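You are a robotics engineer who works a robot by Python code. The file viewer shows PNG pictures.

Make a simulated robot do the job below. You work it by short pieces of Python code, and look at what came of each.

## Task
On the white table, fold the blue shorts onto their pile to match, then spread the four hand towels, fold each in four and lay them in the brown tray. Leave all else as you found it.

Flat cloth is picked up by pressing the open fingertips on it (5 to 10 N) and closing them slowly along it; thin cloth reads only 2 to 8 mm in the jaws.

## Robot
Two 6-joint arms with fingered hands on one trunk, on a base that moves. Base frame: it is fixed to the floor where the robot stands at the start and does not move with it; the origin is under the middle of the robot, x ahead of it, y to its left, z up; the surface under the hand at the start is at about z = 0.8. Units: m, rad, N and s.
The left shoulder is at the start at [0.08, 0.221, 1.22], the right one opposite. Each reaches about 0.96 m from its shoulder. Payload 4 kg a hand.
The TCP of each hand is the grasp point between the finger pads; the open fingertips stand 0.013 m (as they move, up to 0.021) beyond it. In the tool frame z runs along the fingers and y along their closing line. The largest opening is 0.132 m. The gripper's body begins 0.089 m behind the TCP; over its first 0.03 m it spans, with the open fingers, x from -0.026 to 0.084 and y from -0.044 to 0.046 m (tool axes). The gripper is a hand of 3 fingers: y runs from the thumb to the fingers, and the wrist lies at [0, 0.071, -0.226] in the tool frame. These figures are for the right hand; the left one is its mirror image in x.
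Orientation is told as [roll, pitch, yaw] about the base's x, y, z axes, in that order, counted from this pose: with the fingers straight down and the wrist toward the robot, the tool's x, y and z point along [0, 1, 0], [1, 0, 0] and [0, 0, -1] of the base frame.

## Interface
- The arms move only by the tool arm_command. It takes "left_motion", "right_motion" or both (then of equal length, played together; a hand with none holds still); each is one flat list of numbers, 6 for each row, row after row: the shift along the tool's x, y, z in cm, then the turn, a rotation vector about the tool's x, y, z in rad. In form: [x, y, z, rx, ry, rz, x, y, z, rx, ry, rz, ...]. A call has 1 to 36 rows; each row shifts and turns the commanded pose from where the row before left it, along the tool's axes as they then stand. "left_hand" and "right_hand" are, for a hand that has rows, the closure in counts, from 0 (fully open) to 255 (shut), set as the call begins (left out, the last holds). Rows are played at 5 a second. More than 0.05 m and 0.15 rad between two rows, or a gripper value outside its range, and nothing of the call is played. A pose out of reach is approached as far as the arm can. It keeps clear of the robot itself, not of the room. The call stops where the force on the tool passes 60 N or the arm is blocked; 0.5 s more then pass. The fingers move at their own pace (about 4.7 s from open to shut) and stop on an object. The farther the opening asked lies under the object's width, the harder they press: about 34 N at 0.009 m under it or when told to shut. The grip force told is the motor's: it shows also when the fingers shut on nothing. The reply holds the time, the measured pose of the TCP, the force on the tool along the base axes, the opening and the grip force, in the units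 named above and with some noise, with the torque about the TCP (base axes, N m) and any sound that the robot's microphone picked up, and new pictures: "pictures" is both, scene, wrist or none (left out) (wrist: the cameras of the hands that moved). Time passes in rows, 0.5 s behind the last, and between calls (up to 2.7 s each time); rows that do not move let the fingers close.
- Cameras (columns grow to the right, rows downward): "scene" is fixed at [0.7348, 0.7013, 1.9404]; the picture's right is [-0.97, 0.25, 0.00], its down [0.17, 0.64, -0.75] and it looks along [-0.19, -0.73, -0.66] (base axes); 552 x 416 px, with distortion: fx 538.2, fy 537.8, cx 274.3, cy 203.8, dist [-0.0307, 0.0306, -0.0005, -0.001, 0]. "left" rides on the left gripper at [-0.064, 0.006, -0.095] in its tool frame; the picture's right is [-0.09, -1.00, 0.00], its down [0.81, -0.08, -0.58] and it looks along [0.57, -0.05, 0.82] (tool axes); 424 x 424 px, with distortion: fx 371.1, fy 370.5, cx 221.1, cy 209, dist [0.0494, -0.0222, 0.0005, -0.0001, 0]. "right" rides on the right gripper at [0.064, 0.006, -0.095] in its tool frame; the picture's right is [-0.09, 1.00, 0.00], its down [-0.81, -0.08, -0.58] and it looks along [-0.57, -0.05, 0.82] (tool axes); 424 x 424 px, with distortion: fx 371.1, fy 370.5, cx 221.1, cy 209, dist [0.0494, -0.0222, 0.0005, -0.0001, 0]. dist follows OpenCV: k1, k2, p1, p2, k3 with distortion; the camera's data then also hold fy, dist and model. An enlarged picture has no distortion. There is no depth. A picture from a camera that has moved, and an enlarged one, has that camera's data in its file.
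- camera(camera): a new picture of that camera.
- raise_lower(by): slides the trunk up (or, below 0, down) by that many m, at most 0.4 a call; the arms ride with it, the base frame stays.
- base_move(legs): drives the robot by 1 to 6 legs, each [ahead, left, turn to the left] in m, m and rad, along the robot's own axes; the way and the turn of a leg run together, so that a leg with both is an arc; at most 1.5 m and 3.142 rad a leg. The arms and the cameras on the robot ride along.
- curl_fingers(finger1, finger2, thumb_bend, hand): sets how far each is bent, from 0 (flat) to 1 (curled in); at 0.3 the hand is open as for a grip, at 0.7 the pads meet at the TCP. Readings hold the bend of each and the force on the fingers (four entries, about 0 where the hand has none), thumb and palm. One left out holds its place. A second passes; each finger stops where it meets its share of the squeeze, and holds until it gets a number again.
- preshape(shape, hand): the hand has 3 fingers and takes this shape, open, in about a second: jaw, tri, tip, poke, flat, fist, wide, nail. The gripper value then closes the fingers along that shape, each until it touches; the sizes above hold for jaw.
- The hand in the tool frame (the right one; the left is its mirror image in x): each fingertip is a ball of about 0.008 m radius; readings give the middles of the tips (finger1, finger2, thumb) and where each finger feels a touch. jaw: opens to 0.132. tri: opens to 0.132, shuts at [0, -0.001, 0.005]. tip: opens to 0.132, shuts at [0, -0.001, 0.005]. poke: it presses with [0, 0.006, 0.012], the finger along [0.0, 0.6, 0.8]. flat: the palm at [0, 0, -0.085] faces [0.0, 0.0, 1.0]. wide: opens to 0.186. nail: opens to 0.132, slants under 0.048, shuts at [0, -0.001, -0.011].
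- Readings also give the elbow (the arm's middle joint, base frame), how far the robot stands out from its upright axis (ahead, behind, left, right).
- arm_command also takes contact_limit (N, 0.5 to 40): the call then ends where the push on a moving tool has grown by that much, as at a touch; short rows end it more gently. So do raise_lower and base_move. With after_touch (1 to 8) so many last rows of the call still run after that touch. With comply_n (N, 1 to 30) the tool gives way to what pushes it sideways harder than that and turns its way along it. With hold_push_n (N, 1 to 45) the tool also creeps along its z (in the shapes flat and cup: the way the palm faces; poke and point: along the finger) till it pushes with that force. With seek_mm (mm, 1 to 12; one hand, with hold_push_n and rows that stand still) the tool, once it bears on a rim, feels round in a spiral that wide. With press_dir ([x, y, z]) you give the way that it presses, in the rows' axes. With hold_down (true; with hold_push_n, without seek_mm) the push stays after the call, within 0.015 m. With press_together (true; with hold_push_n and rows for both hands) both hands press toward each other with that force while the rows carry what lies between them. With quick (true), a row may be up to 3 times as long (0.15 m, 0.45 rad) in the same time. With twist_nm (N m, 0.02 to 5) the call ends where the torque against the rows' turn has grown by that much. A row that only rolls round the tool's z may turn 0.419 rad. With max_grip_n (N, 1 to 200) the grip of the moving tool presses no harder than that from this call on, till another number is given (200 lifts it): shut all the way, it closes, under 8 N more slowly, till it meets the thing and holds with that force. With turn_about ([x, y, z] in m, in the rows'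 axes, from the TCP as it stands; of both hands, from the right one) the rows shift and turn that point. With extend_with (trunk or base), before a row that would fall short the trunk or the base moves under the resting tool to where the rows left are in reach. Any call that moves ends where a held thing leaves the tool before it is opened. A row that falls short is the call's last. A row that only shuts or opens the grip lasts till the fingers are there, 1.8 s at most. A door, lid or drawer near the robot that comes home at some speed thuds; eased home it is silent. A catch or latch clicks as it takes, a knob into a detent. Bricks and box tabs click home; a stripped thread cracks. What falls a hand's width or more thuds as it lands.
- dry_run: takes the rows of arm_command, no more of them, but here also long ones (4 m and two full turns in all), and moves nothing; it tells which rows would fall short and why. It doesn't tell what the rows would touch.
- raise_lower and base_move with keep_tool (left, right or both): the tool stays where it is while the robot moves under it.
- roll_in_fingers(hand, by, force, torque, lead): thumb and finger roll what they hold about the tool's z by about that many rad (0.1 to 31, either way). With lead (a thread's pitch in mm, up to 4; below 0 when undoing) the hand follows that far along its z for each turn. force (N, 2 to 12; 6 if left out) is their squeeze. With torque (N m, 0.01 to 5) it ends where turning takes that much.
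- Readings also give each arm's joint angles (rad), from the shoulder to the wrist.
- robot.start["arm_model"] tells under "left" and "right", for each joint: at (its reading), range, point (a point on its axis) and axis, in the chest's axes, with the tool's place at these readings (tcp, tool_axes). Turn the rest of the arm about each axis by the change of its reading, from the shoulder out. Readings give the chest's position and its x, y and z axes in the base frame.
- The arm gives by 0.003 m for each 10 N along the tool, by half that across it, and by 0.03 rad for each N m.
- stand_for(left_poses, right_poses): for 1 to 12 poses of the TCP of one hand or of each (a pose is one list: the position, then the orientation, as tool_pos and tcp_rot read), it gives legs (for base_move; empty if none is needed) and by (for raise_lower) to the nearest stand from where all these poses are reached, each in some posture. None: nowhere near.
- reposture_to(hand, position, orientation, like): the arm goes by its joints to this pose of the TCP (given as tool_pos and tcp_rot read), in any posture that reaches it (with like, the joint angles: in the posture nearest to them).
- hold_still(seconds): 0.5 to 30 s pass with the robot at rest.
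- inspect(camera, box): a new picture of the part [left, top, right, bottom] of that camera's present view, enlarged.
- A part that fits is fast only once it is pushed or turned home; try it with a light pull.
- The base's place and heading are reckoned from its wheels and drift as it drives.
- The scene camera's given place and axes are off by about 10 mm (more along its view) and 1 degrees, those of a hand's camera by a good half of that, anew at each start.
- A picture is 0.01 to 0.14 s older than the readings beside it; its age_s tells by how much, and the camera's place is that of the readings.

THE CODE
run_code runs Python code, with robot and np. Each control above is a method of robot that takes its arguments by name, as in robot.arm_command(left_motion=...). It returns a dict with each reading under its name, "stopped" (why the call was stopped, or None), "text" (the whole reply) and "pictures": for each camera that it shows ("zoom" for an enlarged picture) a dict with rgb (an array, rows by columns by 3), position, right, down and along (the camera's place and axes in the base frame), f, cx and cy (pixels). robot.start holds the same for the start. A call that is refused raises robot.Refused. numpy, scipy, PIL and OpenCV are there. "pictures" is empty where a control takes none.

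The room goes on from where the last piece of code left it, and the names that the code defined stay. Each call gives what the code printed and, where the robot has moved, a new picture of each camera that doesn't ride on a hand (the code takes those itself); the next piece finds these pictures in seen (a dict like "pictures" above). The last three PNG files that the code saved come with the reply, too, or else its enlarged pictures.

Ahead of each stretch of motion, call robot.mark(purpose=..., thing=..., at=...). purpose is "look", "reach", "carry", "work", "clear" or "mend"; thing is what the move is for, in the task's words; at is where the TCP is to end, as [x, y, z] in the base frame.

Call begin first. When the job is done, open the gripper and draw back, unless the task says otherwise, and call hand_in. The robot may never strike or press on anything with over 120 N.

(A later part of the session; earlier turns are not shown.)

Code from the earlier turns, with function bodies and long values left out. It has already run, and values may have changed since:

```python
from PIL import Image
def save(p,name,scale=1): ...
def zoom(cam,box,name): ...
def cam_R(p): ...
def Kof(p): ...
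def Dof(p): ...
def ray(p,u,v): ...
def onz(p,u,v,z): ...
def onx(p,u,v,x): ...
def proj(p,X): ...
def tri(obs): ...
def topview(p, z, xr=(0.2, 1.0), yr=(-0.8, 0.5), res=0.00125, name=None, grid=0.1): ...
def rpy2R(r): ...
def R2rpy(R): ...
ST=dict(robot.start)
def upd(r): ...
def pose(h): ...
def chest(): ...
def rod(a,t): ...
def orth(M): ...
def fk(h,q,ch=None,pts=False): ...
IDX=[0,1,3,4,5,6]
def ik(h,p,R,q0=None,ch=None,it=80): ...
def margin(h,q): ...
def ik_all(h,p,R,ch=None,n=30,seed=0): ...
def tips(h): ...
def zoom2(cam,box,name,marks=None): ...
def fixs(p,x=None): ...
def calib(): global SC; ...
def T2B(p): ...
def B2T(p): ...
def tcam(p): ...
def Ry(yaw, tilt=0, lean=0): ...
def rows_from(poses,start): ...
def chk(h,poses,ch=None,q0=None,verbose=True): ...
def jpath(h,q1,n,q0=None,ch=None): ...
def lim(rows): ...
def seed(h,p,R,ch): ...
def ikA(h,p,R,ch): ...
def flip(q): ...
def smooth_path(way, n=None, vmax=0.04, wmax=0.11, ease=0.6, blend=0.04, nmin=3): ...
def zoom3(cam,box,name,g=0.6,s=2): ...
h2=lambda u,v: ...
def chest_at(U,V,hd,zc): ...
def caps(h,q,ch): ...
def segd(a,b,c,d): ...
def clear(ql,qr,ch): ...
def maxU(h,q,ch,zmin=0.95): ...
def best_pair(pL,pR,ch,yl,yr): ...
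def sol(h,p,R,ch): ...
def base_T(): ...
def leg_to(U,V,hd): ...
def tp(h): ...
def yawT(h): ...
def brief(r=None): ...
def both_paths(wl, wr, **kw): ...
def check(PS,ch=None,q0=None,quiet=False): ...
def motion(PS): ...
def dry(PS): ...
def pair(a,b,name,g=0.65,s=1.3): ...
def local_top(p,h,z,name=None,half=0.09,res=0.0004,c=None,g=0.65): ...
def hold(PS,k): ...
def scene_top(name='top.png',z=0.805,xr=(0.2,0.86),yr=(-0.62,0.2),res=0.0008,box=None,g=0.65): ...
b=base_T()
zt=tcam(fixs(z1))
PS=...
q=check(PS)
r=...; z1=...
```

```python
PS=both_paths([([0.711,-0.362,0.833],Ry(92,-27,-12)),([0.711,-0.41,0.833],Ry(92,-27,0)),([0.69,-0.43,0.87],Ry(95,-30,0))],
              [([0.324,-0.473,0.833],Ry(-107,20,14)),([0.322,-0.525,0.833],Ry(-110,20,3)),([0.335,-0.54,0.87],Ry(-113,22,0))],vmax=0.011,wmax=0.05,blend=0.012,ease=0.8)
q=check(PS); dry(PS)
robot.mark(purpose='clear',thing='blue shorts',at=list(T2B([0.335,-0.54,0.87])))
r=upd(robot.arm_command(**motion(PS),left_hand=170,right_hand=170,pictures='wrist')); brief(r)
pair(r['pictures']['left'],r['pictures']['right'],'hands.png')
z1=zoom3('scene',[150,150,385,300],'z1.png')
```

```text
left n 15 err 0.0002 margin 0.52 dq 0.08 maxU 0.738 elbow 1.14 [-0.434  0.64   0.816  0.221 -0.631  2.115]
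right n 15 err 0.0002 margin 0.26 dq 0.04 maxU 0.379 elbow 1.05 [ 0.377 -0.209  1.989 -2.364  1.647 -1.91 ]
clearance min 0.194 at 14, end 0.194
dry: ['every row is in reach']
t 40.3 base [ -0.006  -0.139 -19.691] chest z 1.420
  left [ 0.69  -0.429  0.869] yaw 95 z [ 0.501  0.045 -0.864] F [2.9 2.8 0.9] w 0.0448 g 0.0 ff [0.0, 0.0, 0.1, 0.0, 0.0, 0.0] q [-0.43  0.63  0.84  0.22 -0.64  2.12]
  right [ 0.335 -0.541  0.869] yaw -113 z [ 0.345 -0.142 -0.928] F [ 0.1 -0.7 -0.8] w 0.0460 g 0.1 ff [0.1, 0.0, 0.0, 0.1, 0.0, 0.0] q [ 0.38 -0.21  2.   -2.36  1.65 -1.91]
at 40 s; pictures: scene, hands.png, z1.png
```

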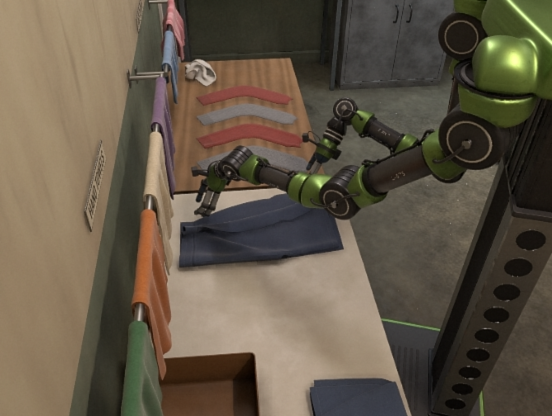

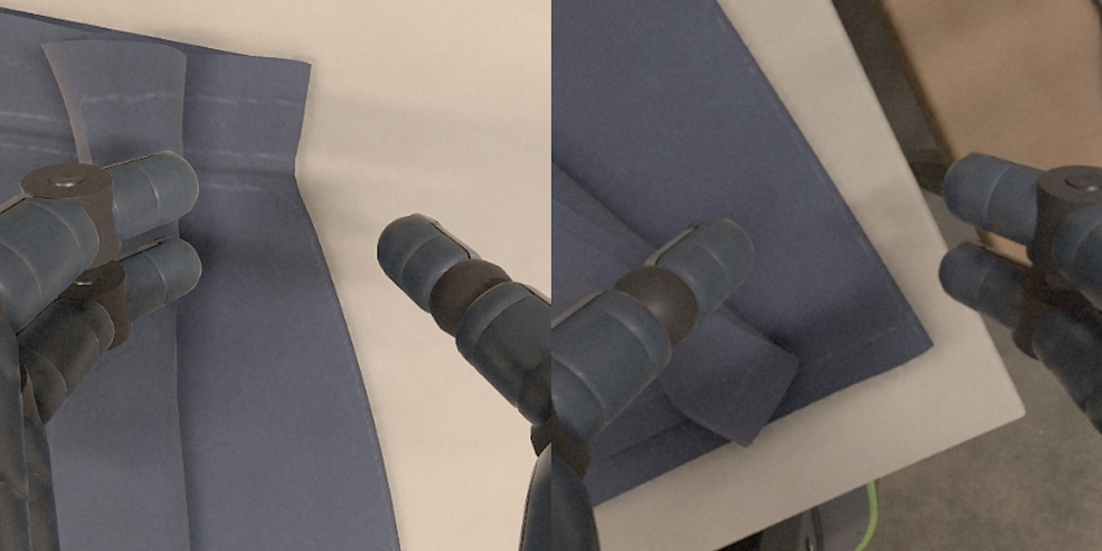

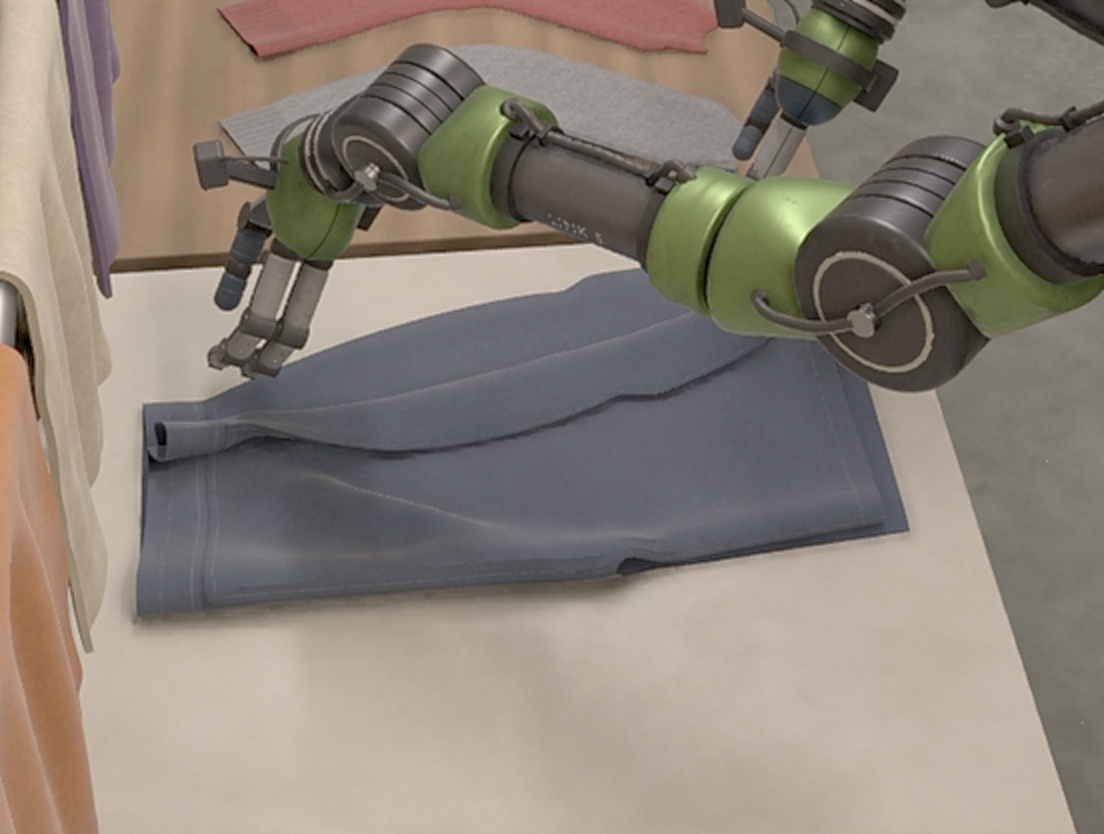

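```python
zt=scene_top('top0.png',z=0.81,xr=(0.22,0.80),yr=(-0.60,-0.15),res=0.0006)
La=robot.camera(camera='left')['pictures']['left']; Ra=robot.camera(camera='right')['pictures']['right']
a=topview(tcam(La),0.812,(0.22,0.80),(-0.6,-0.15),0.0006,grid=0.05); b=topview(tcam(Ra),0.812,(0.22,0.80),(-0.6,-0.15),0.0006,grid=0.05)
n=int((0.80-0.46)/0.0006); a[n:]=b[n:]
Image.fromarray((255*(a/255.)**0.6).astype(np.uint8)).save('top1.png')
```

```text
at 40 s; pictures: top0.png, top1.png
```

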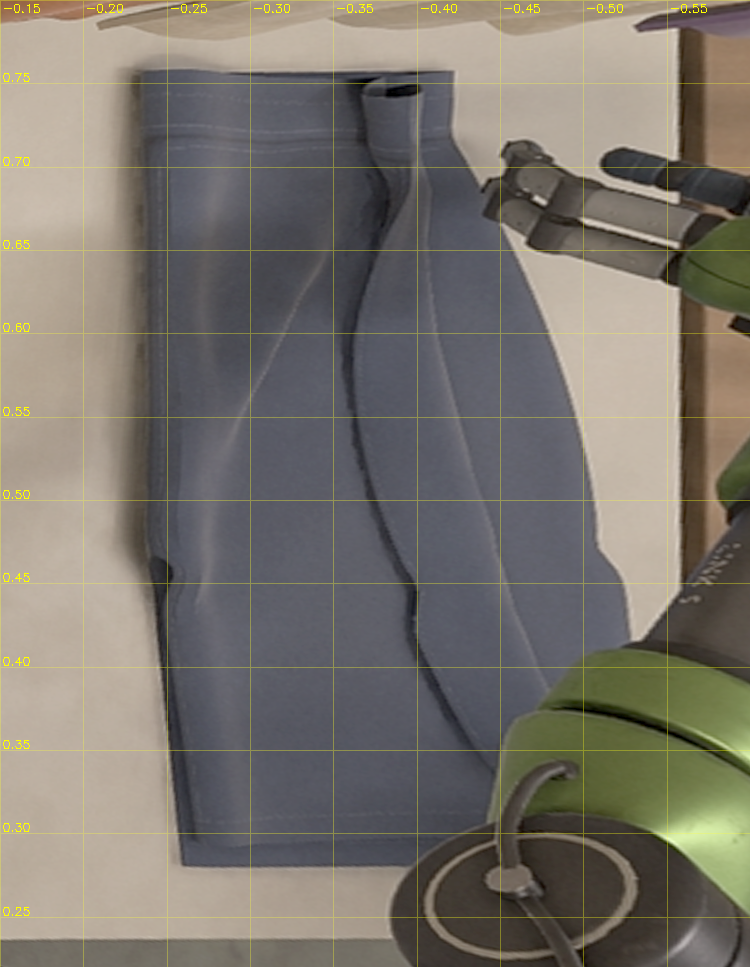

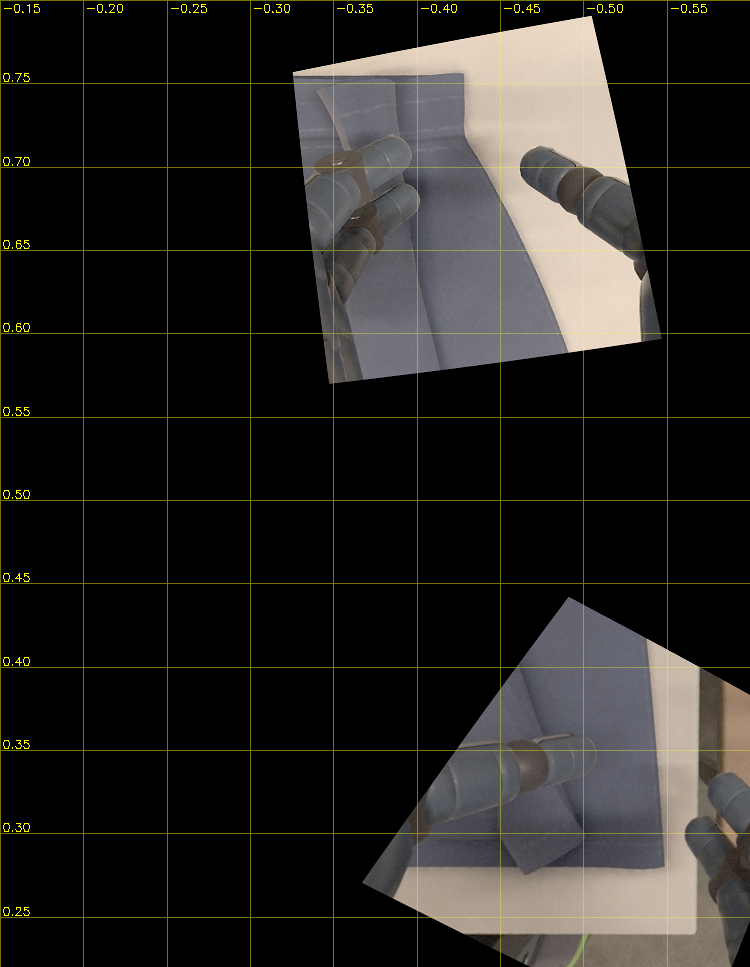

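```python
def ev(st,L,Rr,lab=''):
    c=chest_at(*st); a,ma=sol('left',L[0],Ry(*L[1]),c); b,mb=sol('right',Rr[0],Ry(*Rr[1]),c)
    print(lab,st,'mL %.2f mR %.2f clear %.3f'%(ma,mb,clear(a,b,c)),a[IDX].round(2),b[IDX].round(2),'elbows',B2T(fk('left',a,c,True)[2][3]).round(2),B2T(fk('right',b,c,True)[2][3]).round(2))
for st in [(-0.006,-0.139,-19.7,1.42),(-0.07,-0.33,0,1.42)]:
    ev(st,([0.69,-0.30,0.825],(95,-25,8)),([0.478,-0.345,0.821],(-150,)),'sweep0')
    ev(st,([0.69,-0.41,0.825],(95,-25,8)),([0.478,-0.52,0.821],(-155,)),'sweep1')
st=(-0.07,-0.33,0,1.42)
ev(st,([0.487,-0.265,0.817],(150,)),([0.487,-0.485,0.817],(-145,)),'pinch')
ev(st,([0.487,-0.265,1.16],(150,0,25)),([0.487,-0.485,1.16],(-145,0,25)),'lifted')
for st in [(-0.07,0.2,0,1.42),(-0.07,0.2,15,1.42),(-0.12,0.22,10,1.42)]:
    ev(st,([0.45,0.435,1.10],(150,0,30)),([0.45,0.215,1.10],(-130,0,30)),'over')
    ev(st,([0.27,0.435,0.87],(150,0,40)),([0.27,0.215,0.87],(-120,25,25)),'end')
```

```text
sweep0 (-0.006, -0.139, -19.7, 1.42) mL 0.40 mR 0.11 clear 0.076 [-0.17  0.38  1.09  0.67 -0.74  1.72] [-0.33  0.11  1.55  0.39 -1.07  2.52] elbows [ 0.29 -0.04  1.09] [ 0.07 -0.37  1.05]
sweep1 (-0.006, -0.139, -19.7, 1.42) mL 0.18 mR 0.26 clear 0.111 [-0.34  0.64  0.67  0.66 -0.51  1.76] [ 0.05  0.2   1.43  0.54 -1.18  2.22] elbows [ 0.34 -0.12  1.14] [ 0.1  -0.42  1.06]
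sweep0 (-0.07, -0.33, 0, 1.42) mL 0.10 mR -0.18 clear 0.076 [-0.17  0.73  0.5   1.   -0.84  1.14] [-0.39  0.17  1.48  0.1  -0.96  2.98] elbows [ 0.28 -0.16  1.17] [ 0.1  -0.51  1.06]
sweep1 (-0.07, -0.33, 0, 1.42) mL -1.00 mR 0.04 clear 0.105 [-0.35  0.8   0.4   0.96 -0.65  1.27] [-0.    0.07  1.61  0.32 -1.05  2.64] elbows [ 0.28 -0.21  1.19] [ 0.07 -0.55  1.05]
pinch (-0.07, -0.33, 0, 1.42) mL 0.15 mR 0.12 clear 0.130 [-0.28  0.14  1.5   0.19 -0.97  2.85] [-0.06  0.11  1.54  0.4  -1.07  2.5 ] elbows [ 0.1  -0.13  1.05] [ 0.09 -0.55  1.05]
lifted (-0.07, -0.33, 0, 1.42) mL 0.02 mR 0.21 clear 0.149 [-0.22  0.26  2.31  0.28 -1.46  2.98] [ 0.07  0.26  2.31  0.61 -1.54  2.79] elbows [ 0.14 -0.14  1.07] [ 0.14 -0.56  1.07]
over (-0.07, 0.2, 0, 1.42) mL 0.22 mR 0.29 clear 0.153 [ 0.33  0.    2.35  0.81 -1.37  2.56] [-0.3   0.09  2.24  0.57 -1.23  2.71] elbows [0.04 0.43 1.05] [0.08 0.   1.05]
end (-0.07, 0.2, 0, 1.42) mL 0.54 mR -1.00 clear 0.119 [ 0.9  -0.62  2.02  1.42 -1.4   1.43] [-0.99 -0.52  2.07 -0.67 -0.45  3.  ] elbows [-0.11  0.28  1.09] [-0.08 -0.15  1.08]
over (-0.07, 0.2, 15, 1.42) mL 0.38 mR 0.16 clear 0.153 [-0.02  0.13  2.19  0.74 -1.31  2.59] [-0.   -0.05  2.41  0.6  -1.27  2.71] elbows [0.03 0.45 1.05] [0.08 0.01 1.04]
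end (-0.07, 0.2, 15, 1.42) mL 0.59 mR -1.00 clear 0.155 [ 0.33 -0.52  1.97  1.43 -1.1   1.52] [-1.06 -0.61  2.15 -1.02 -0.7   3.  ] elbows [-0.18  0.35  1.08] [ 0.02 -0.17  1.09]
over (-0.12, 0.22, 10, 1.42) mL 0.39 mR 0.34 clear 0.153 [ 0.01  0.19  2.11  0.69 -1.26  2.61] [-0.01  0.1   2.23  0.67 -1.28  2.64] elbows [0.02 0.47 1.06] [0.07 0.03 1.05]
end (-0.12, 0.22, 10, 1.42) mL 0.62 mR -0.03 clear 0.149 [ 0.26 -0.48  1.94  1.43 -0.95  1.57] [-0.6  -0.58  2.08 -0.25 -0.31  2.99] elbows [-0.21  0.39  1.07] [-0.13 -0.11  1.09]
at 40 s; pictures: none, as the robot has not moved
```

```python
def chain(*segs):
    # each seg: (wl, wr, kw); joined in one call
    cur={h:pose(h) for h in('left','right')}; out={}
    for wl,wr,kw in segs:
        kw=dict(kw); W={h:[cur[h]]+[(T2B(p),R) for p,R in w] for h,w in(('left',wl),('right',wr)) if w is not None}
        n=kw.pop('n',None) or max(len(smooth_path(w,**kw)) for w in W.values())
        for h in W:
            ps=smooth_path(W[h],n=n,**kw); out.setdefault(h,[]).extend(ps); cur[h]=ps[-1]
    return out
PS=chain(([([0.69,-0.31,0.868],Ry(95,-26,6)),([0.69,-0.295,0.826],Ry(95,-25,8))],[([0.46,-0.345,0.868],Ry(-145,3)),([0.478,-0.333,0.821],Ry(-148))],dict(vmax=0.028,blend=0.02)),
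         ([([0.69,-0.405,0.826],Ry(95,-26,7))],[([0.478,-0.53,0.821],Ry(-153))],dict(n=20,ease=0.4)))
q=check(PS); dry(PS)
robot.mark(purpose='mend',thing='blue shorts',at=list(T2B([0.478,-0.53,0.821])))
r=upd(robot.arm_command(**motion(PS),left_hand=170,right_hand=20,pictures='wrist')); brief(r)
pair(r['pictures']['left'],r['pictures']['right'],'hands.png')
z1=zoom3('scene',[150,150,385,300],'z1.png')
```

```text
left n 33 err 0.0001 margin 0.74 dq 0.06 maxU 0.727 elbow 1.08 [-0.355  0.585  0.771  0.568 -0.539  1.843]
right n 33 err 0.0001 margin 0.10 dq 0.16 maxU 0.523 elbow 1.04 [ 0.088  0.196  1.448 -2.577  1.221 -0.98 ]
clearance min 0.073 at 12, end 0.117
dry: ['every row is in reach']
t 47.4 base [ -0.006  -0.139 -19.691] chest z 1.420
  left [ 0.69  -0.404  0.827] yaw 95 z [ 0.443 -0.073 -0.894] F [2.7 4.3 2. ] w 0.0448 g 0.0 ff [0.1, 0.0, 0.1, 0.1, 0.1, 0.0] q [-0.35  0.57  0.81  0.56 -0.56  1.86]
  right [ 0.478 -0.53   0.821] yaw -153 z [-0.004 -0.    -1.   ] F [ 0.1  0.2 -0.4] w 0.1205 g 0.0 ff [0.0, 0.0, 0.1, 0.0, 0.0, 0.0] q [ 0.09  0.19  1.47 -2.58  1.23 -0.98]
at 47 s; pictures: scene, hands.png, z1.png
```

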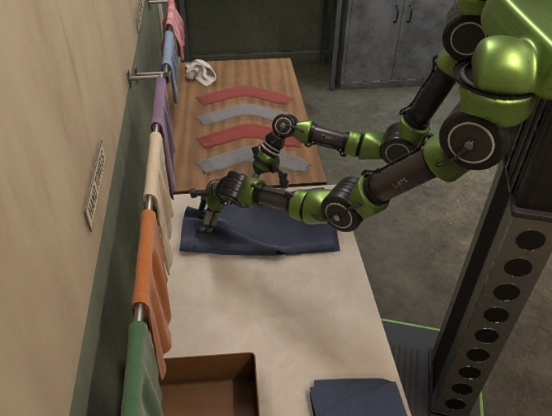

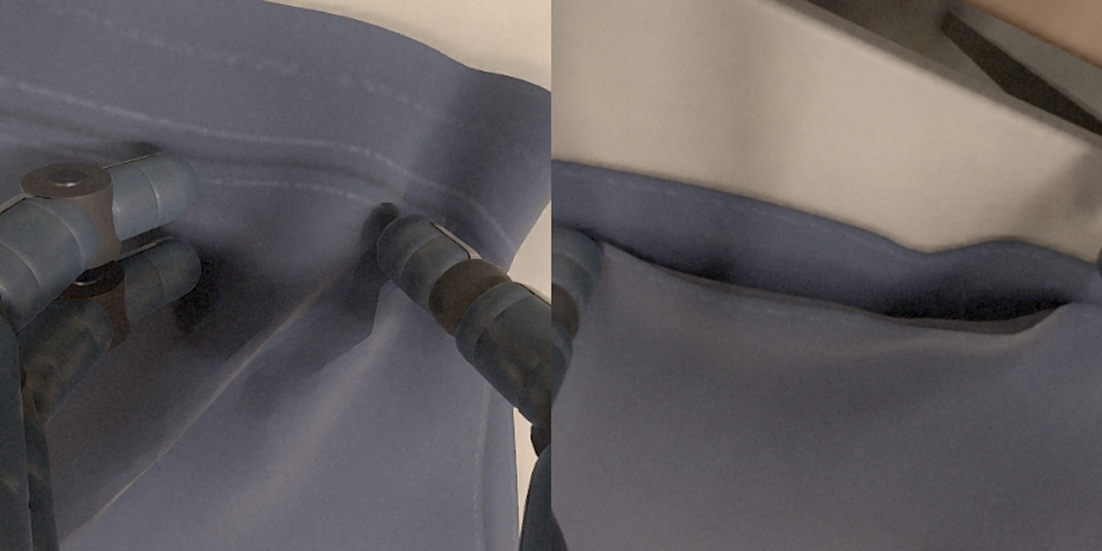

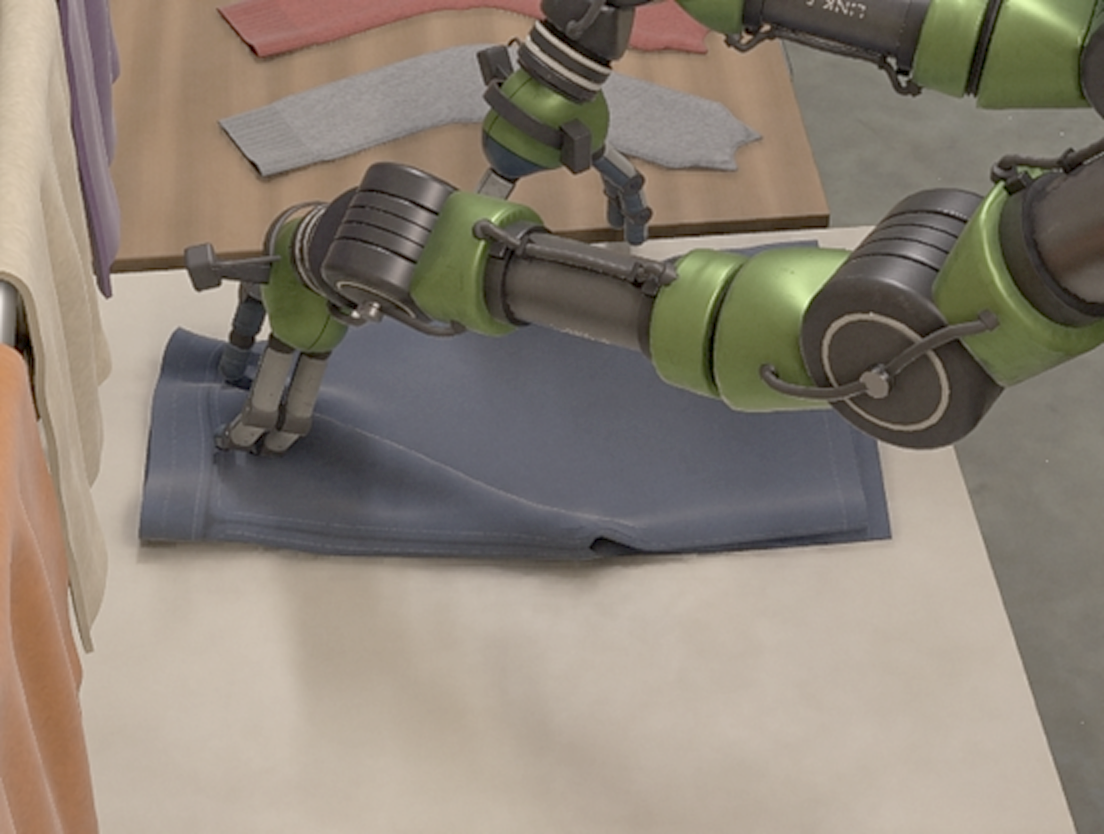

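```python
PS=chain(([([0.685,-0.40,0.875],Ry(97,-26,6)),([0.52,-0.27,0.93],Ry(122,-10,0))],[([0.478,-0.53,0.87],Ry(-152)),([0.47,-0.51,0.91],Ry(-145))],dict(vmax=0.03,blend=0.025)))
q=check(PS); dry(PS)
ev((-0.10,-0.33,0,1.42),([0.52,-0.27,0.93],(122,-10,0)),([0.47,-0.51,0.91],(-145,)))
robot.mark(purpose='reach',thing='blue shorts',at=list(T2B([0.52,-0.27,0.93])))
r=upd(robot.arm_command(**motion(PS),left_hand=150,right_hand=150)); brief(r)
r=upd(robot.base_move(legs=[leg_to(-0.10,-0.33,0)],keep_tool='both')); brief(r)
La=robot.camera(camera='left')['pictures']['left']; Ra=robot.camera(camera='right')['pictures']['right']
pair(La,Ra,'hands.png')
zt=scene_top('top0.png',z=0.81,xr=(0.22,0.80),yr=(-0.62,-0.15),res=0.0006)
z1=zoom2('scene',[150,120,385,290],'z1.png',np.r_[tips('left'),tips('right')])
```

```text
left n 11 err 0.0001 margin 0.19 dq 0.14 maxU 0.722 elbow 1.05 [-0.399  0.104  1.877  0.048 -1.266  2.808]
right n 11 err 0.0002 margin 0.27 dq 0.03 maxU 0.530 elbow 1.06 [ 0.067  0.197  1.707 -2.562  1.503 -0.937]
clearance min 0.112 at 3, end 0.142
dry: ['every row is in reach']
 (-0.1, -0.33, 0, 1.42) mL 0.64 mR 0.11 clear 0.142 [-0.25  0.31  1.59  0.37 -1.29  2.33] [ 0.    0.17  1.74  0.39 -1.33  2.55] elbows [ 0.12 -0.15  1.08] [ 0.08 -0.55  1.06]
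t 50.2 base [ -0.006  -0.139 -19.691] chest z 1.420
  left [ 0.519 -0.27   0.93 ] yaw 122 z [ 0.15   0.097 -0.984] F [2.5 2.7 1.2] w 0.0543 g 0.1 ff [0.0, 0.0, 0.0, 0.0, 0.0, 0.0] q [-0.4   0.1   1.88  0.04 -1.27  2.81]
  right [ 0.47  -0.509  0.91 ] yaw -145 z [ 0.006  0.    -1.   ] F [-0.2 -0.7 -0.2] w 0.0543 g 0.1 ff [0.0, 0.0, 0.0, 0.0, 0.0, 0.0] q [ 0.07  0.19  1.72 -2.56  1.5  -0.94]
t 55.5 base [-0.095 -0.335  0.363] chest z 1.420
  left [ 0.518 -0.277  0.93 ] yaw 122 z [ 0.149  0.099 -0.984] F [1.2 3.2 1.4] w 0.0543 g 0.0 ff [0.1, 0.0, 0.1, 0.0, 0.0, 0.0] q [-0.26  0.28  1.64  0.35 -1.3   2.34]
  right [ 0.468 -0.517  0.91 ] yaw -145 z [ 0.004  0.001 -1.   ] F [-0.6 -0.4  0.2] w 0.0543 g 0.1 ff [0.1, 0.0, 0.1, 0.1, 0.0, 0.0] q [ 0.    0.13  1.8  -2.75  1.34 -0.59]
at 55 s; pictures: scene, hands.png, top0.png, z1.png
```

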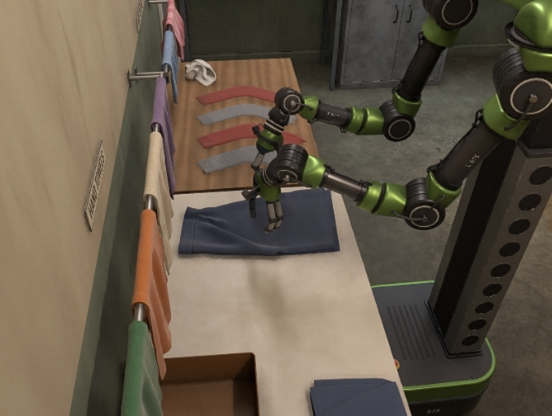

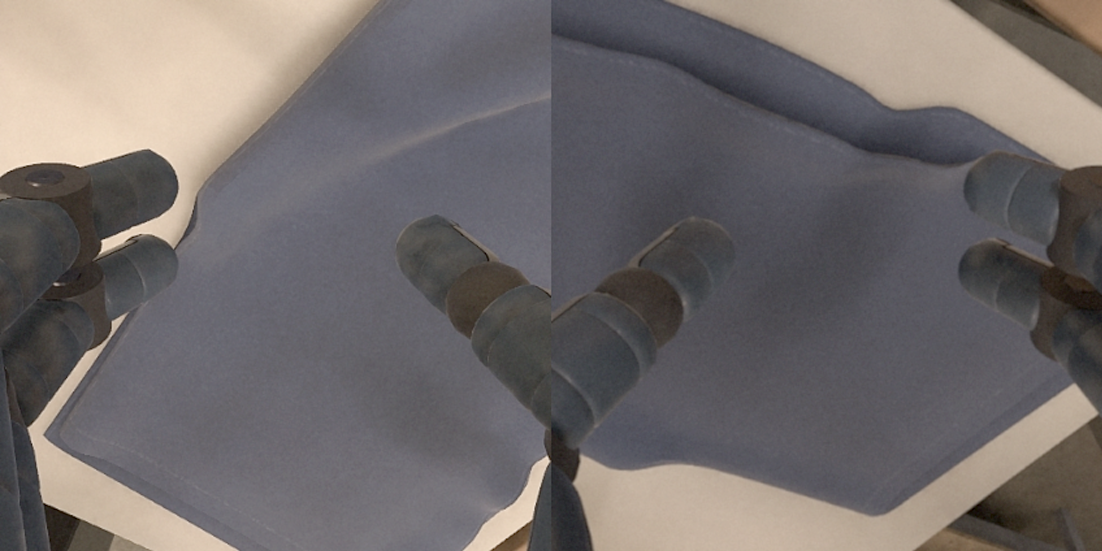

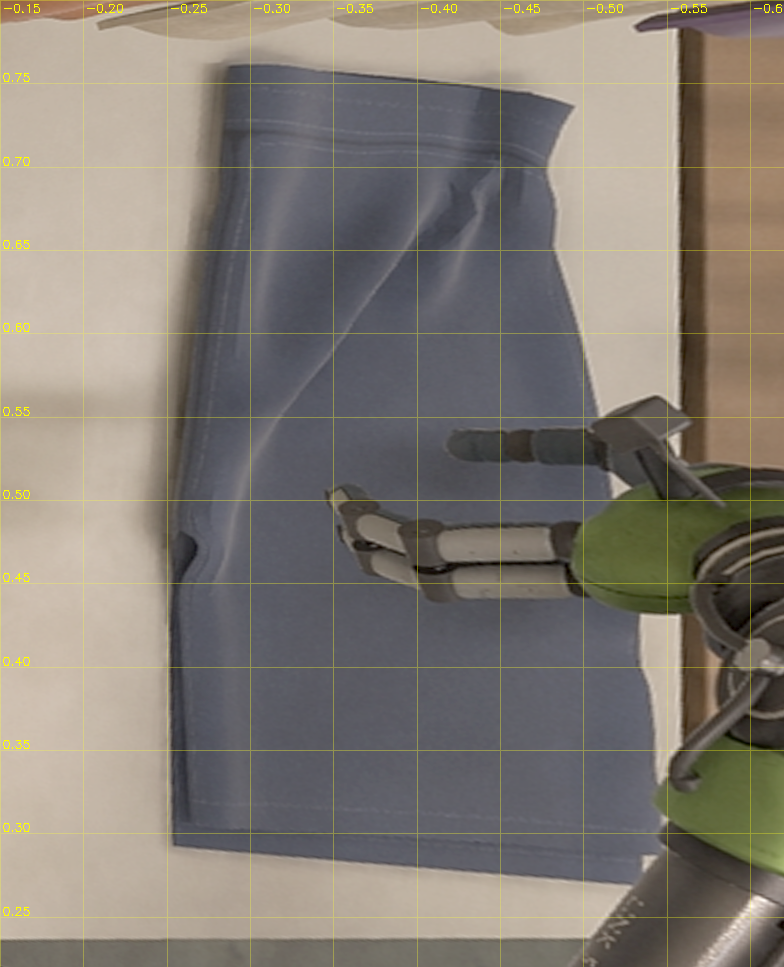

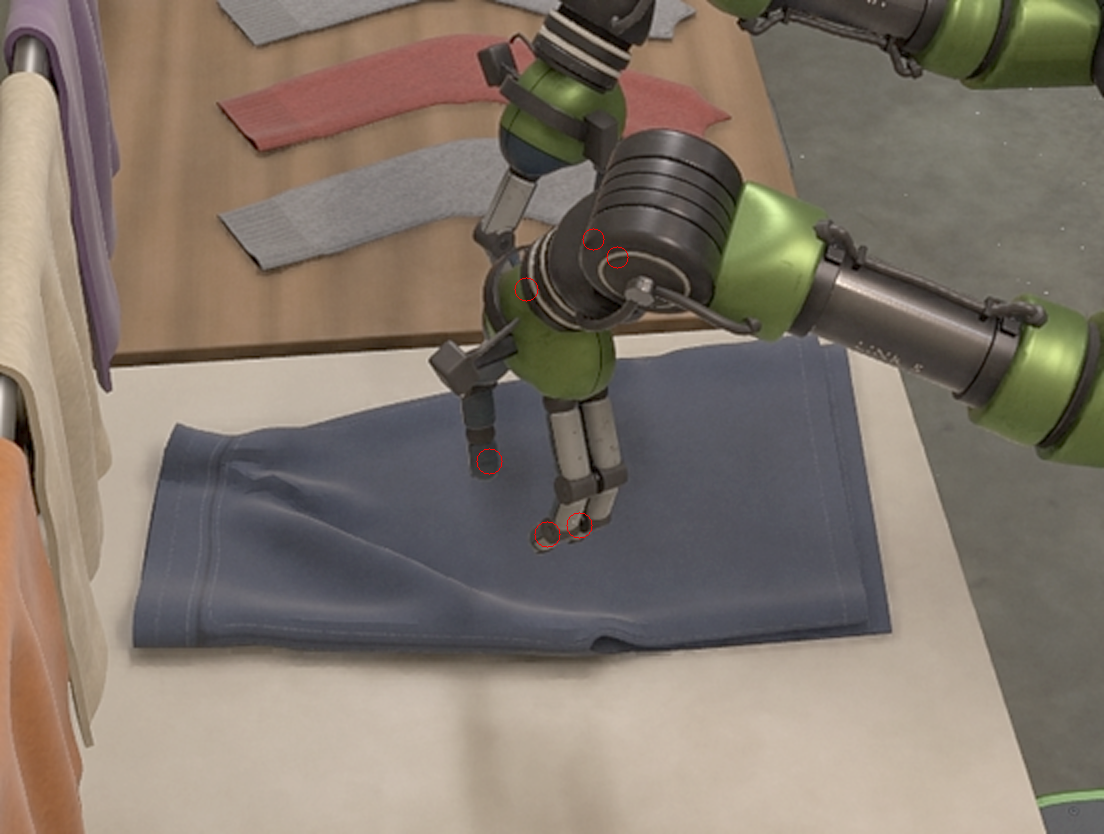

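```python
a=local_top(La,'left',0.81,half=0.12,res=0.0005,c=[0.48,-0.3]);b=local_top(Ra,'right',0.81,half=0.12,res=0.0005,c=[0.48,-0.48]); n=min(len(a),len(b))
Image.fromarray(np.concatenate([a[:n],b[:n]],1)).save('top.png')
st=(-0.095,-0.335,0.36,1.42)
ev(st,([0.488,-0.28,0.817],(158,)),([0.472,-0.485,0.817],(-148,)),'pinch')
ev(st,([0.488,-0.28,1.12],(150,0,10)),([0.472,-0.485,1.12],(-148,0,10)),'lifted')
for st in [(-0.12,0.2,0,1.42),(-0.16,0.2,0,1.42)]:
    ev(st,([0.54,0.435,1.10],(160,0,15)),([0.54,0.23,1.10],(-138,0,15)),'over')
    ev(st,([0.40,0.435,0.96],(160,0,20)),([0.40,0.23,0.96],(-130,10,15)),'mid')
    ev(st,([0.275,0.435,0.86],(165,0,30)),([0.275,0.23,0.86],(-125,15,15)),'end')
    ev(st,([0.275,0.435,0.86],(165,0,30)),([0.275,0.23,0.86],(-125,0,0)),'end')
```

```text
pinch (-0.095, -0.335, 0.36, 1.42) mL -1.00 mR 0.07 clear 0.113 [-0.31  0.22  1.4   0.06 -0.93  3.  ] [-0.07  0.13  1.52  0.35 -1.04  2.57] elbows [ 0.1  -0.15  1.06] [ 0.07 -0.55  1.05]
lifted (-0.095, -0.335, 0.36, 1.42) mL 0.02 mR 0.12 clear 0.129 [-0.27  0.4   2.05  0.2  -1.6   2.98] [-0.02  0.34  2.15  0.4  -1.69  2.83] elbows [ 0.16 -0.16  1.09] [ 0.14 -0.55  1.08]
over (-0.12, 0.2, 0, 1.42) mL 0.20 mR 0.06 clear 0.130 [ 0.12  0.43  1.89  0.38 -1.42  2.8 ] [-0.33  0.54  1.7   0.34 -1.33  2.82] elbows [0.15 0.44 1.1 ] [0.17 0.05 1.12]
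mid (-0.12, 0.2, 0, 1.42) mL 0.43 mR -0.07 clear 0.129 [ 0.2  -0.14  2.12  0.54 -1.08  2.57] [-0.49  0.03  1.97  0.21 -1.05  2.71] elbows [-0.06  0.42  1.04] [0.   0.   1.05]
end (-0.12, 0.2, 0, 1.42) mL 0.49 mR -0.25 clear 0.129 [ 0.38 -0.59  2.07  1.11 -0.67  1.89] [-0.74 -0.3   1.98 -0.03 -0.7   2.87] elbows [-0.21  0.36  1.09] [-0.1  -0.07  1.05]
end (-0.12, 0.2, 0, 1.42) mL 0.49 mR -0.03 clear 0.128 [ 0.38 -0.59  2.07  1.11 -0.67  1.89] [-0.61 -0.11  1.91  0.25 -1.15  2.76] elbows [-0.21  0.36  1.09] [-0.05 -0.02  1.04]
over (-0.16, 0.2, 0, 1.42) mL 0.22 mR 0.09 clear 0.130 [ 0.11  0.51  1.74  0.38 -1.36  2.78] [-0.3   0.62  1.54  0.37 -1.27  2.77] elbows [0.13 0.45 1.11] [0.16 0.05 1.14]
mid (-0.16, 0.2, 0, 1.42) mL 0.41 mR -0.03 clear 0.129 [ 0.18 -0.03  2.02  0.52 -1.07  2.59] [-0.45  0.13  1.86  0.25 -1.04  2.66] elbows [-0.06  0.43  1.04] [-0.01  0.02  1.05]
end (-0.16, 0.2, 0, 1.42) mL 0.55 mR -0.19 clear 0.129 [ 0.3  -0.49  2.02  1.01 -0.63  2.02] [-0.65 -0.22  1.92  0.09 -0.71  2.73] elbows [-0.22  0.38  1.07] [-0.12 -0.05  1.05]
end (-0.16, 0.2, 0, 1.42) mL 0.55 mR 0.01 clear 0.128 [ 0.3  -0.49  2.02  1.01 -0.63  2.02] [-0.55 -0.02  1.82  0.29 -1.16  2.7 ] elbows [-0.22  0.38  1.07] [-0.06 -0.01  1.04]
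at 55 s; pictures: top.png
```

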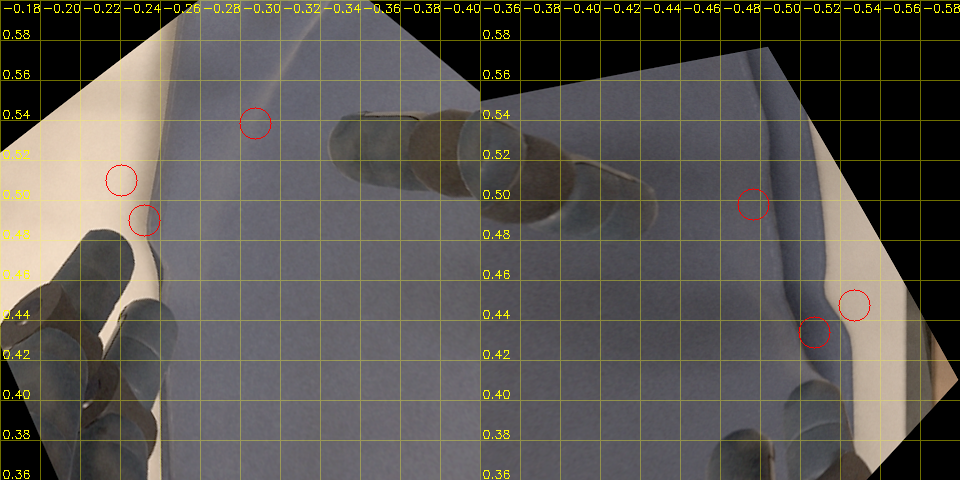

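```python
ch=chest()
pt=T2B([0.470,-0.470,0.87]); Rt=Ry(168)
QA,e=ik('right',pt,Rt,np.array([0,0.13,0,1.7,-0.25,-1.2,-2.8]),ch); print(QA,e)
q0=np.array(ST['right_joint angles']); qL=np.array(ST['left_joint angles'])
for a in np.linspace(0,1,9):
    q=q0+(QA-q0)*a; p,R=fk('right',q,ch); print(B2T(p),B2T(R[:,2]),'%.3f'%clear(qL,q,ch))
def solq(h,p,R,ch,q0):
    q,e=ik(h,T2B(p),R,q0,ch); return q,(margin(h,q) if e<1e-3 else -1)
def ev2(st,L,Rr,lab='',qL=None,qR=None):
    c=chest_at(*st); a,ma=solq('left',L[0],Ry(*L[1]),c,np.array([0,0.1,0,1.7,0.4,-1.2,2.4]) if qL is None else qL); b,mb=solq('right',Rr[0],Ry(*Rr[1]),c,np.array([0,0.1,0,1.7,-0.4,-1.2,-2.4]) if qR is None else qR)
    print(lab,st,'mL %.2f mR %.2f clear %.3f'%(ma,mb,clear(a,b,c)),a[IDX].round(2),b[IDX].round(2),'elbows',B2T(fk('left',a,c,True)[2][3]).round(2),B2T(fk('right',b,c,True)[2][3]).round(2))
st=(-0.095,-0.335,0.36,1.42)
ev2(st,([0.488,-0.275,0.817],(152,)),([0.470,-0.47,0.817],(170,)),'pinch')
ev2(st,([0.488,-0.275,1.12],(147,0,10)),([0.47,-0.47,1.12],(165,0,10)),'lifted')
for st in [(-0.10,0.18,0,1.42),(-0.15,0.18,0,1.42)]:
    ev2(st,([0.54,0.435,1.10],(160,0,15)),([0.54,0.24,1.10],(175,0,15)),'over')
    ev2(st,([0.40,0.435,0.96],(160,0,20)),([0.40,0.24,0.96],(175,0,20)),'mid')
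    ev2(st,([0.275,0.435,0.86],(160,0,30)),([0.275,0.24,0.86],(175,0,30)),'end')
```

```text
[-0.238  0.129  0.     1.677 -0.307 -1.176 -2.666] 6.40368339495183e-07
[ 0.467 -0.517  0.913] [ 0.009  0.    -1.   ] 0.141
[ 0.535 -0.454  0.955] [ 0.359  0.202 -0.912] 0.097
[ 0.586 -0.419  1.019] [ 0.636  0.332 -0.697] 0.072
[ 0.62  -0.426  1.075] [ 0.821  0.311 -0.479] 0.095
[ 0.639 -0.462  1.095] [ 0.908  0.162 -0.388] 0.126
[ 0.638 -0.503  1.065] [ 0.878 -0.011 -0.479] 0.120
[ 0.612 -0.522  0.999] [ 0.709 -0.102 -0.698] 0.103
[ 0.554 -0.508  0.923] [ 0.4   -0.079 -0.913] 0.090
[ 0.47 -0.47  0.87] [-0.  0. -1.] 0.080
pinch (-0.095, -0.335, 0.36, 1.42) mL 0.12 mR 0.34 clear 0.062 [-0.29  0.22  1.4   0.16 -0.94  2.88] [-0.22  0.12  1.52 -0.3  -1.01 -2.66] elbows [ 0.1  -0.15  1.06] [ 0.07 -0.54  1.05]
lifted (-0.095, -0.335, 0.36, 1.42) mL 0.07 mR 0.18 clear 0.072 [-0.25  0.4   2.05  0.25 -1.61  2.93] [-0.28  0.34  2.15 -0.41 -1.69 -2.82] elbows [ 0.16 -0.16  1.09] [ 0.14 -0.51  1.08]
over (-0.1, 0.18, 0, 1.42) mL 0.23 mR 0.39 clear 0.074 [ 0.17  0.39  1.95  0.42 -1.46  2.77] [-0.59  0.56  1.66 -0.54 -1.41 -2.61] elbows [0.15 0.43 1.09] [0.17 0.09 1.12]
mid (-0.1, 0.18, 0, 1.42) mL 0.40 mR 0.70 clear 0.090 [ 0.28 -0.18  2.16  0.6  -1.12  2.5 ] [-0.81  0.1   1.87 -0.79 -1.26 -2.28] elbows [-0.05  0.39  1.04] [0.03 0.01 1.05]
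end (-0.1, 0.18, 0, 1.42) mL 0.50 mR 0.69 clear 0.091 [ 0.61 -0.58  2.07  1.2  -0.97  1.72] [-1.17 -0.16  1.77 -1.19 -1.29 -1.72] elbows [-0.17  0.3   1.09] [-0.03 -0.06  1.04]
over (-0.15, 0.18, 0, 1.42) mL 0.25 mR 0.40 clear 0.074 [ 0.15  0.5   1.76  0.41 -1.39  2.75] [-0.54  0.66  1.48 -0.52 -1.32 -2.61] elbows [0.14 0.43 1.11] [0.15 0.09 1.15]
mid (-0.15, 0.18, 0, 1.42) mL 0.47 mR 0.68 clear 0.088 [ 0.24 -0.05  2.03  0.57 -1.1   2.53] [-0.73  0.19  1.75 -0.74 -1.19 -2.32] elbows [-0.05  0.41  1.04] [0.01 0.03 1.06]
end (-0.15, 0.18, 0, 1.42) mL 0.56 mR 0.83 clear 0.106 [ 0.47 -0.47  2.01  1.13 -0.86  1.85] [-1.04 -0.1   1.71 -1.17 -1.17 -1.77] elbows [-0.19  0.34  1.07] [-0.07 -0.04  1.04]
at 55 s; pictures: none, as the robot has not moved
```

```python
robot.mark(purpose='reach',thing='blue shorts',at=[float(x) for x in pt])
try:
    r=upd(robot.reposture_to(hand='right',position=[float(x) for x in pt],orientation=[float(x) for x in R2rpy(Rt)],like=[float(x) for x in QA])); brief(r)
except robot.Refused as e: print('refused',e)
```

```text
t 59.9 base [-0.095 -0.335  0.363] chest z 1.420
  left [ 0.518 -0.277  0.93 ] yaw 122 z [ 0.147  0.098 -0.984] F [1.2 3.9 1.2] w 0.0543 g 0.1 ff [0.0, 0.0, 0.0, 0.0, 0.0, 0.1] q [-0.26  0.28  1.64  0.35 -1.3   2.34]
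  right [ 0.47 -0.47  0.87] yaw 168 z [ 0.     0.002 -1.   ] F [ 0.  -0.3  0.3] w 0.0543 g 0.0 ff [0.0, 0.0, 0.0, 0.0, 0.0, 0.0] q [-0.24  0.12  1.69 -0.31 -1.18 -2.66]
at 60 s; pictures: scene
```

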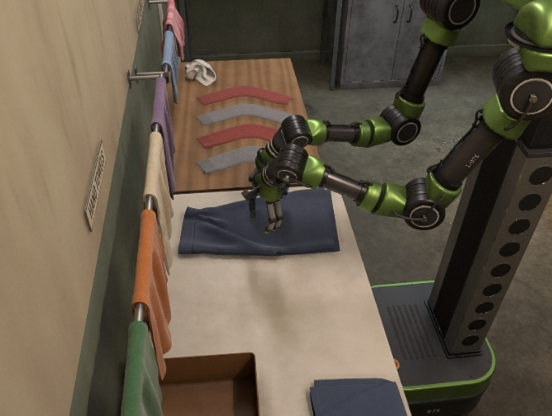

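```python
PS=chain(([([0.490,-0.278,0.85],Ry(148)),([0.488,-0.278,0.8165],Ry(152))],[([0.470,-0.471,0.835],Ry(170)),([0.470,-0.471,0.8145],Ry(170))],dict(vmax=0.016,ease=0.9,blend=0.015)))
q=check(PS)
robot.mark(purpose='reach',thing='blue shorts',at=list(T2B([0.488,-0.278,0.8165])))
r=upd(robot.arm_command(**motion(PS),pictures='wrist')); brief(r)
pair(r['pictures']['left'],r['pictures']['right'],'hands.png')
```

```text
left n 10 err 0.0002 margin 0.11 dq 0.10 maxU 0.579 elbow 1.06 [-0.289  0.211  1.415  0.16  -0.945  2.891]
right n 10 err 0.0001 margin 0.33 dq 0.03 maxU 0.515 elbow 1.05 [-0.23   0.118  1.528 -0.304 -1.012 -2.658]
clearance min 0.060 at 9, end 0.060
t 62.3 base [-0.095 -0.335  0.363] chest z 1.420
  left [ 0.488 -0.278  0.818] yaw 152 z [ 0.002  0.004 -1.   ] F [1.6 3.8 4. ] w 0.0543 g 0.0 ff [0.0, 0.0, 0.1, 0.1, 0.1, 0.1] q [-0.29  0.21  1.43  0.15 -0.95  2.9 ]
  right [ 0.47  -0.471  0.816] yaw 170 z [-0.002  0.002 -1.   ] F [-0.3  0.1  3.9] w 0.0543 g 0.1 ff [0.0, 0.0, 0.1, 0.0, 0.1, 0.1] q [-0.23  0.11  1.54 -0.3  -1.02 -2.67]
at 62 s; pictures: scene, hands.png
```

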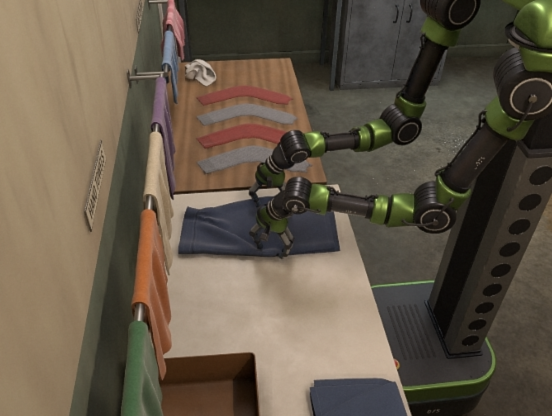

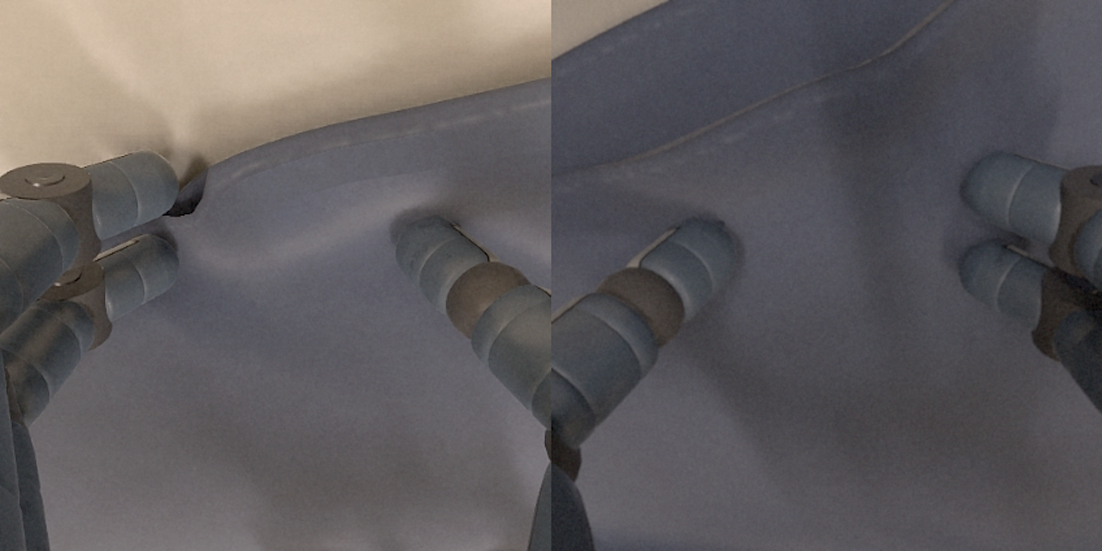

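```python
robot.mark(purpose='work',thing='blue shorts',at=list(T2B([0.488,-0.278,0.8165])))
m=[0,0,0.15,0,0,0]+[0]*6*10
r=upd(robot.arm_command(left_motion=m,right_motion=m,left_hand=255,right_hand=255,hold_push_n=7,pictures='wrist')); brief(r)
pair(r['pictures']['left'],r['pictures']['right'],'hands.png')
z1=zoom3('scene',[165,160,365,280],'z1.png')
```

```text
t 65.2 base [-0.095 -0.335  0.363] chest z 1.420
  left [ 0.488 -0.278  0.817] yaw 152 z [ 0.003  0.001 -1.   ] F [1.3 2.4 5.5] w 0.0068 g 34.4 ff [0.1, 0.0, 0.0, 0.0, 0.1, 0.0] q [-0.29  0.21  1.42  0.15 -0.94  2.9 ]
  right [ 0.47  -0.47   0.816] yaw 170 z [ 0.     0.003 -1.   ] F [-2.3  1.4  8.8] w 0.0065 g 18.6 ff [0.0, 0.0, 0.0, 0.0, 0.0, 0.0] q [-0.23  0.12  1.54 -0.3  -1.02 -2.67]
at 66 s; pictures: scene, hands.png, z1.png
```

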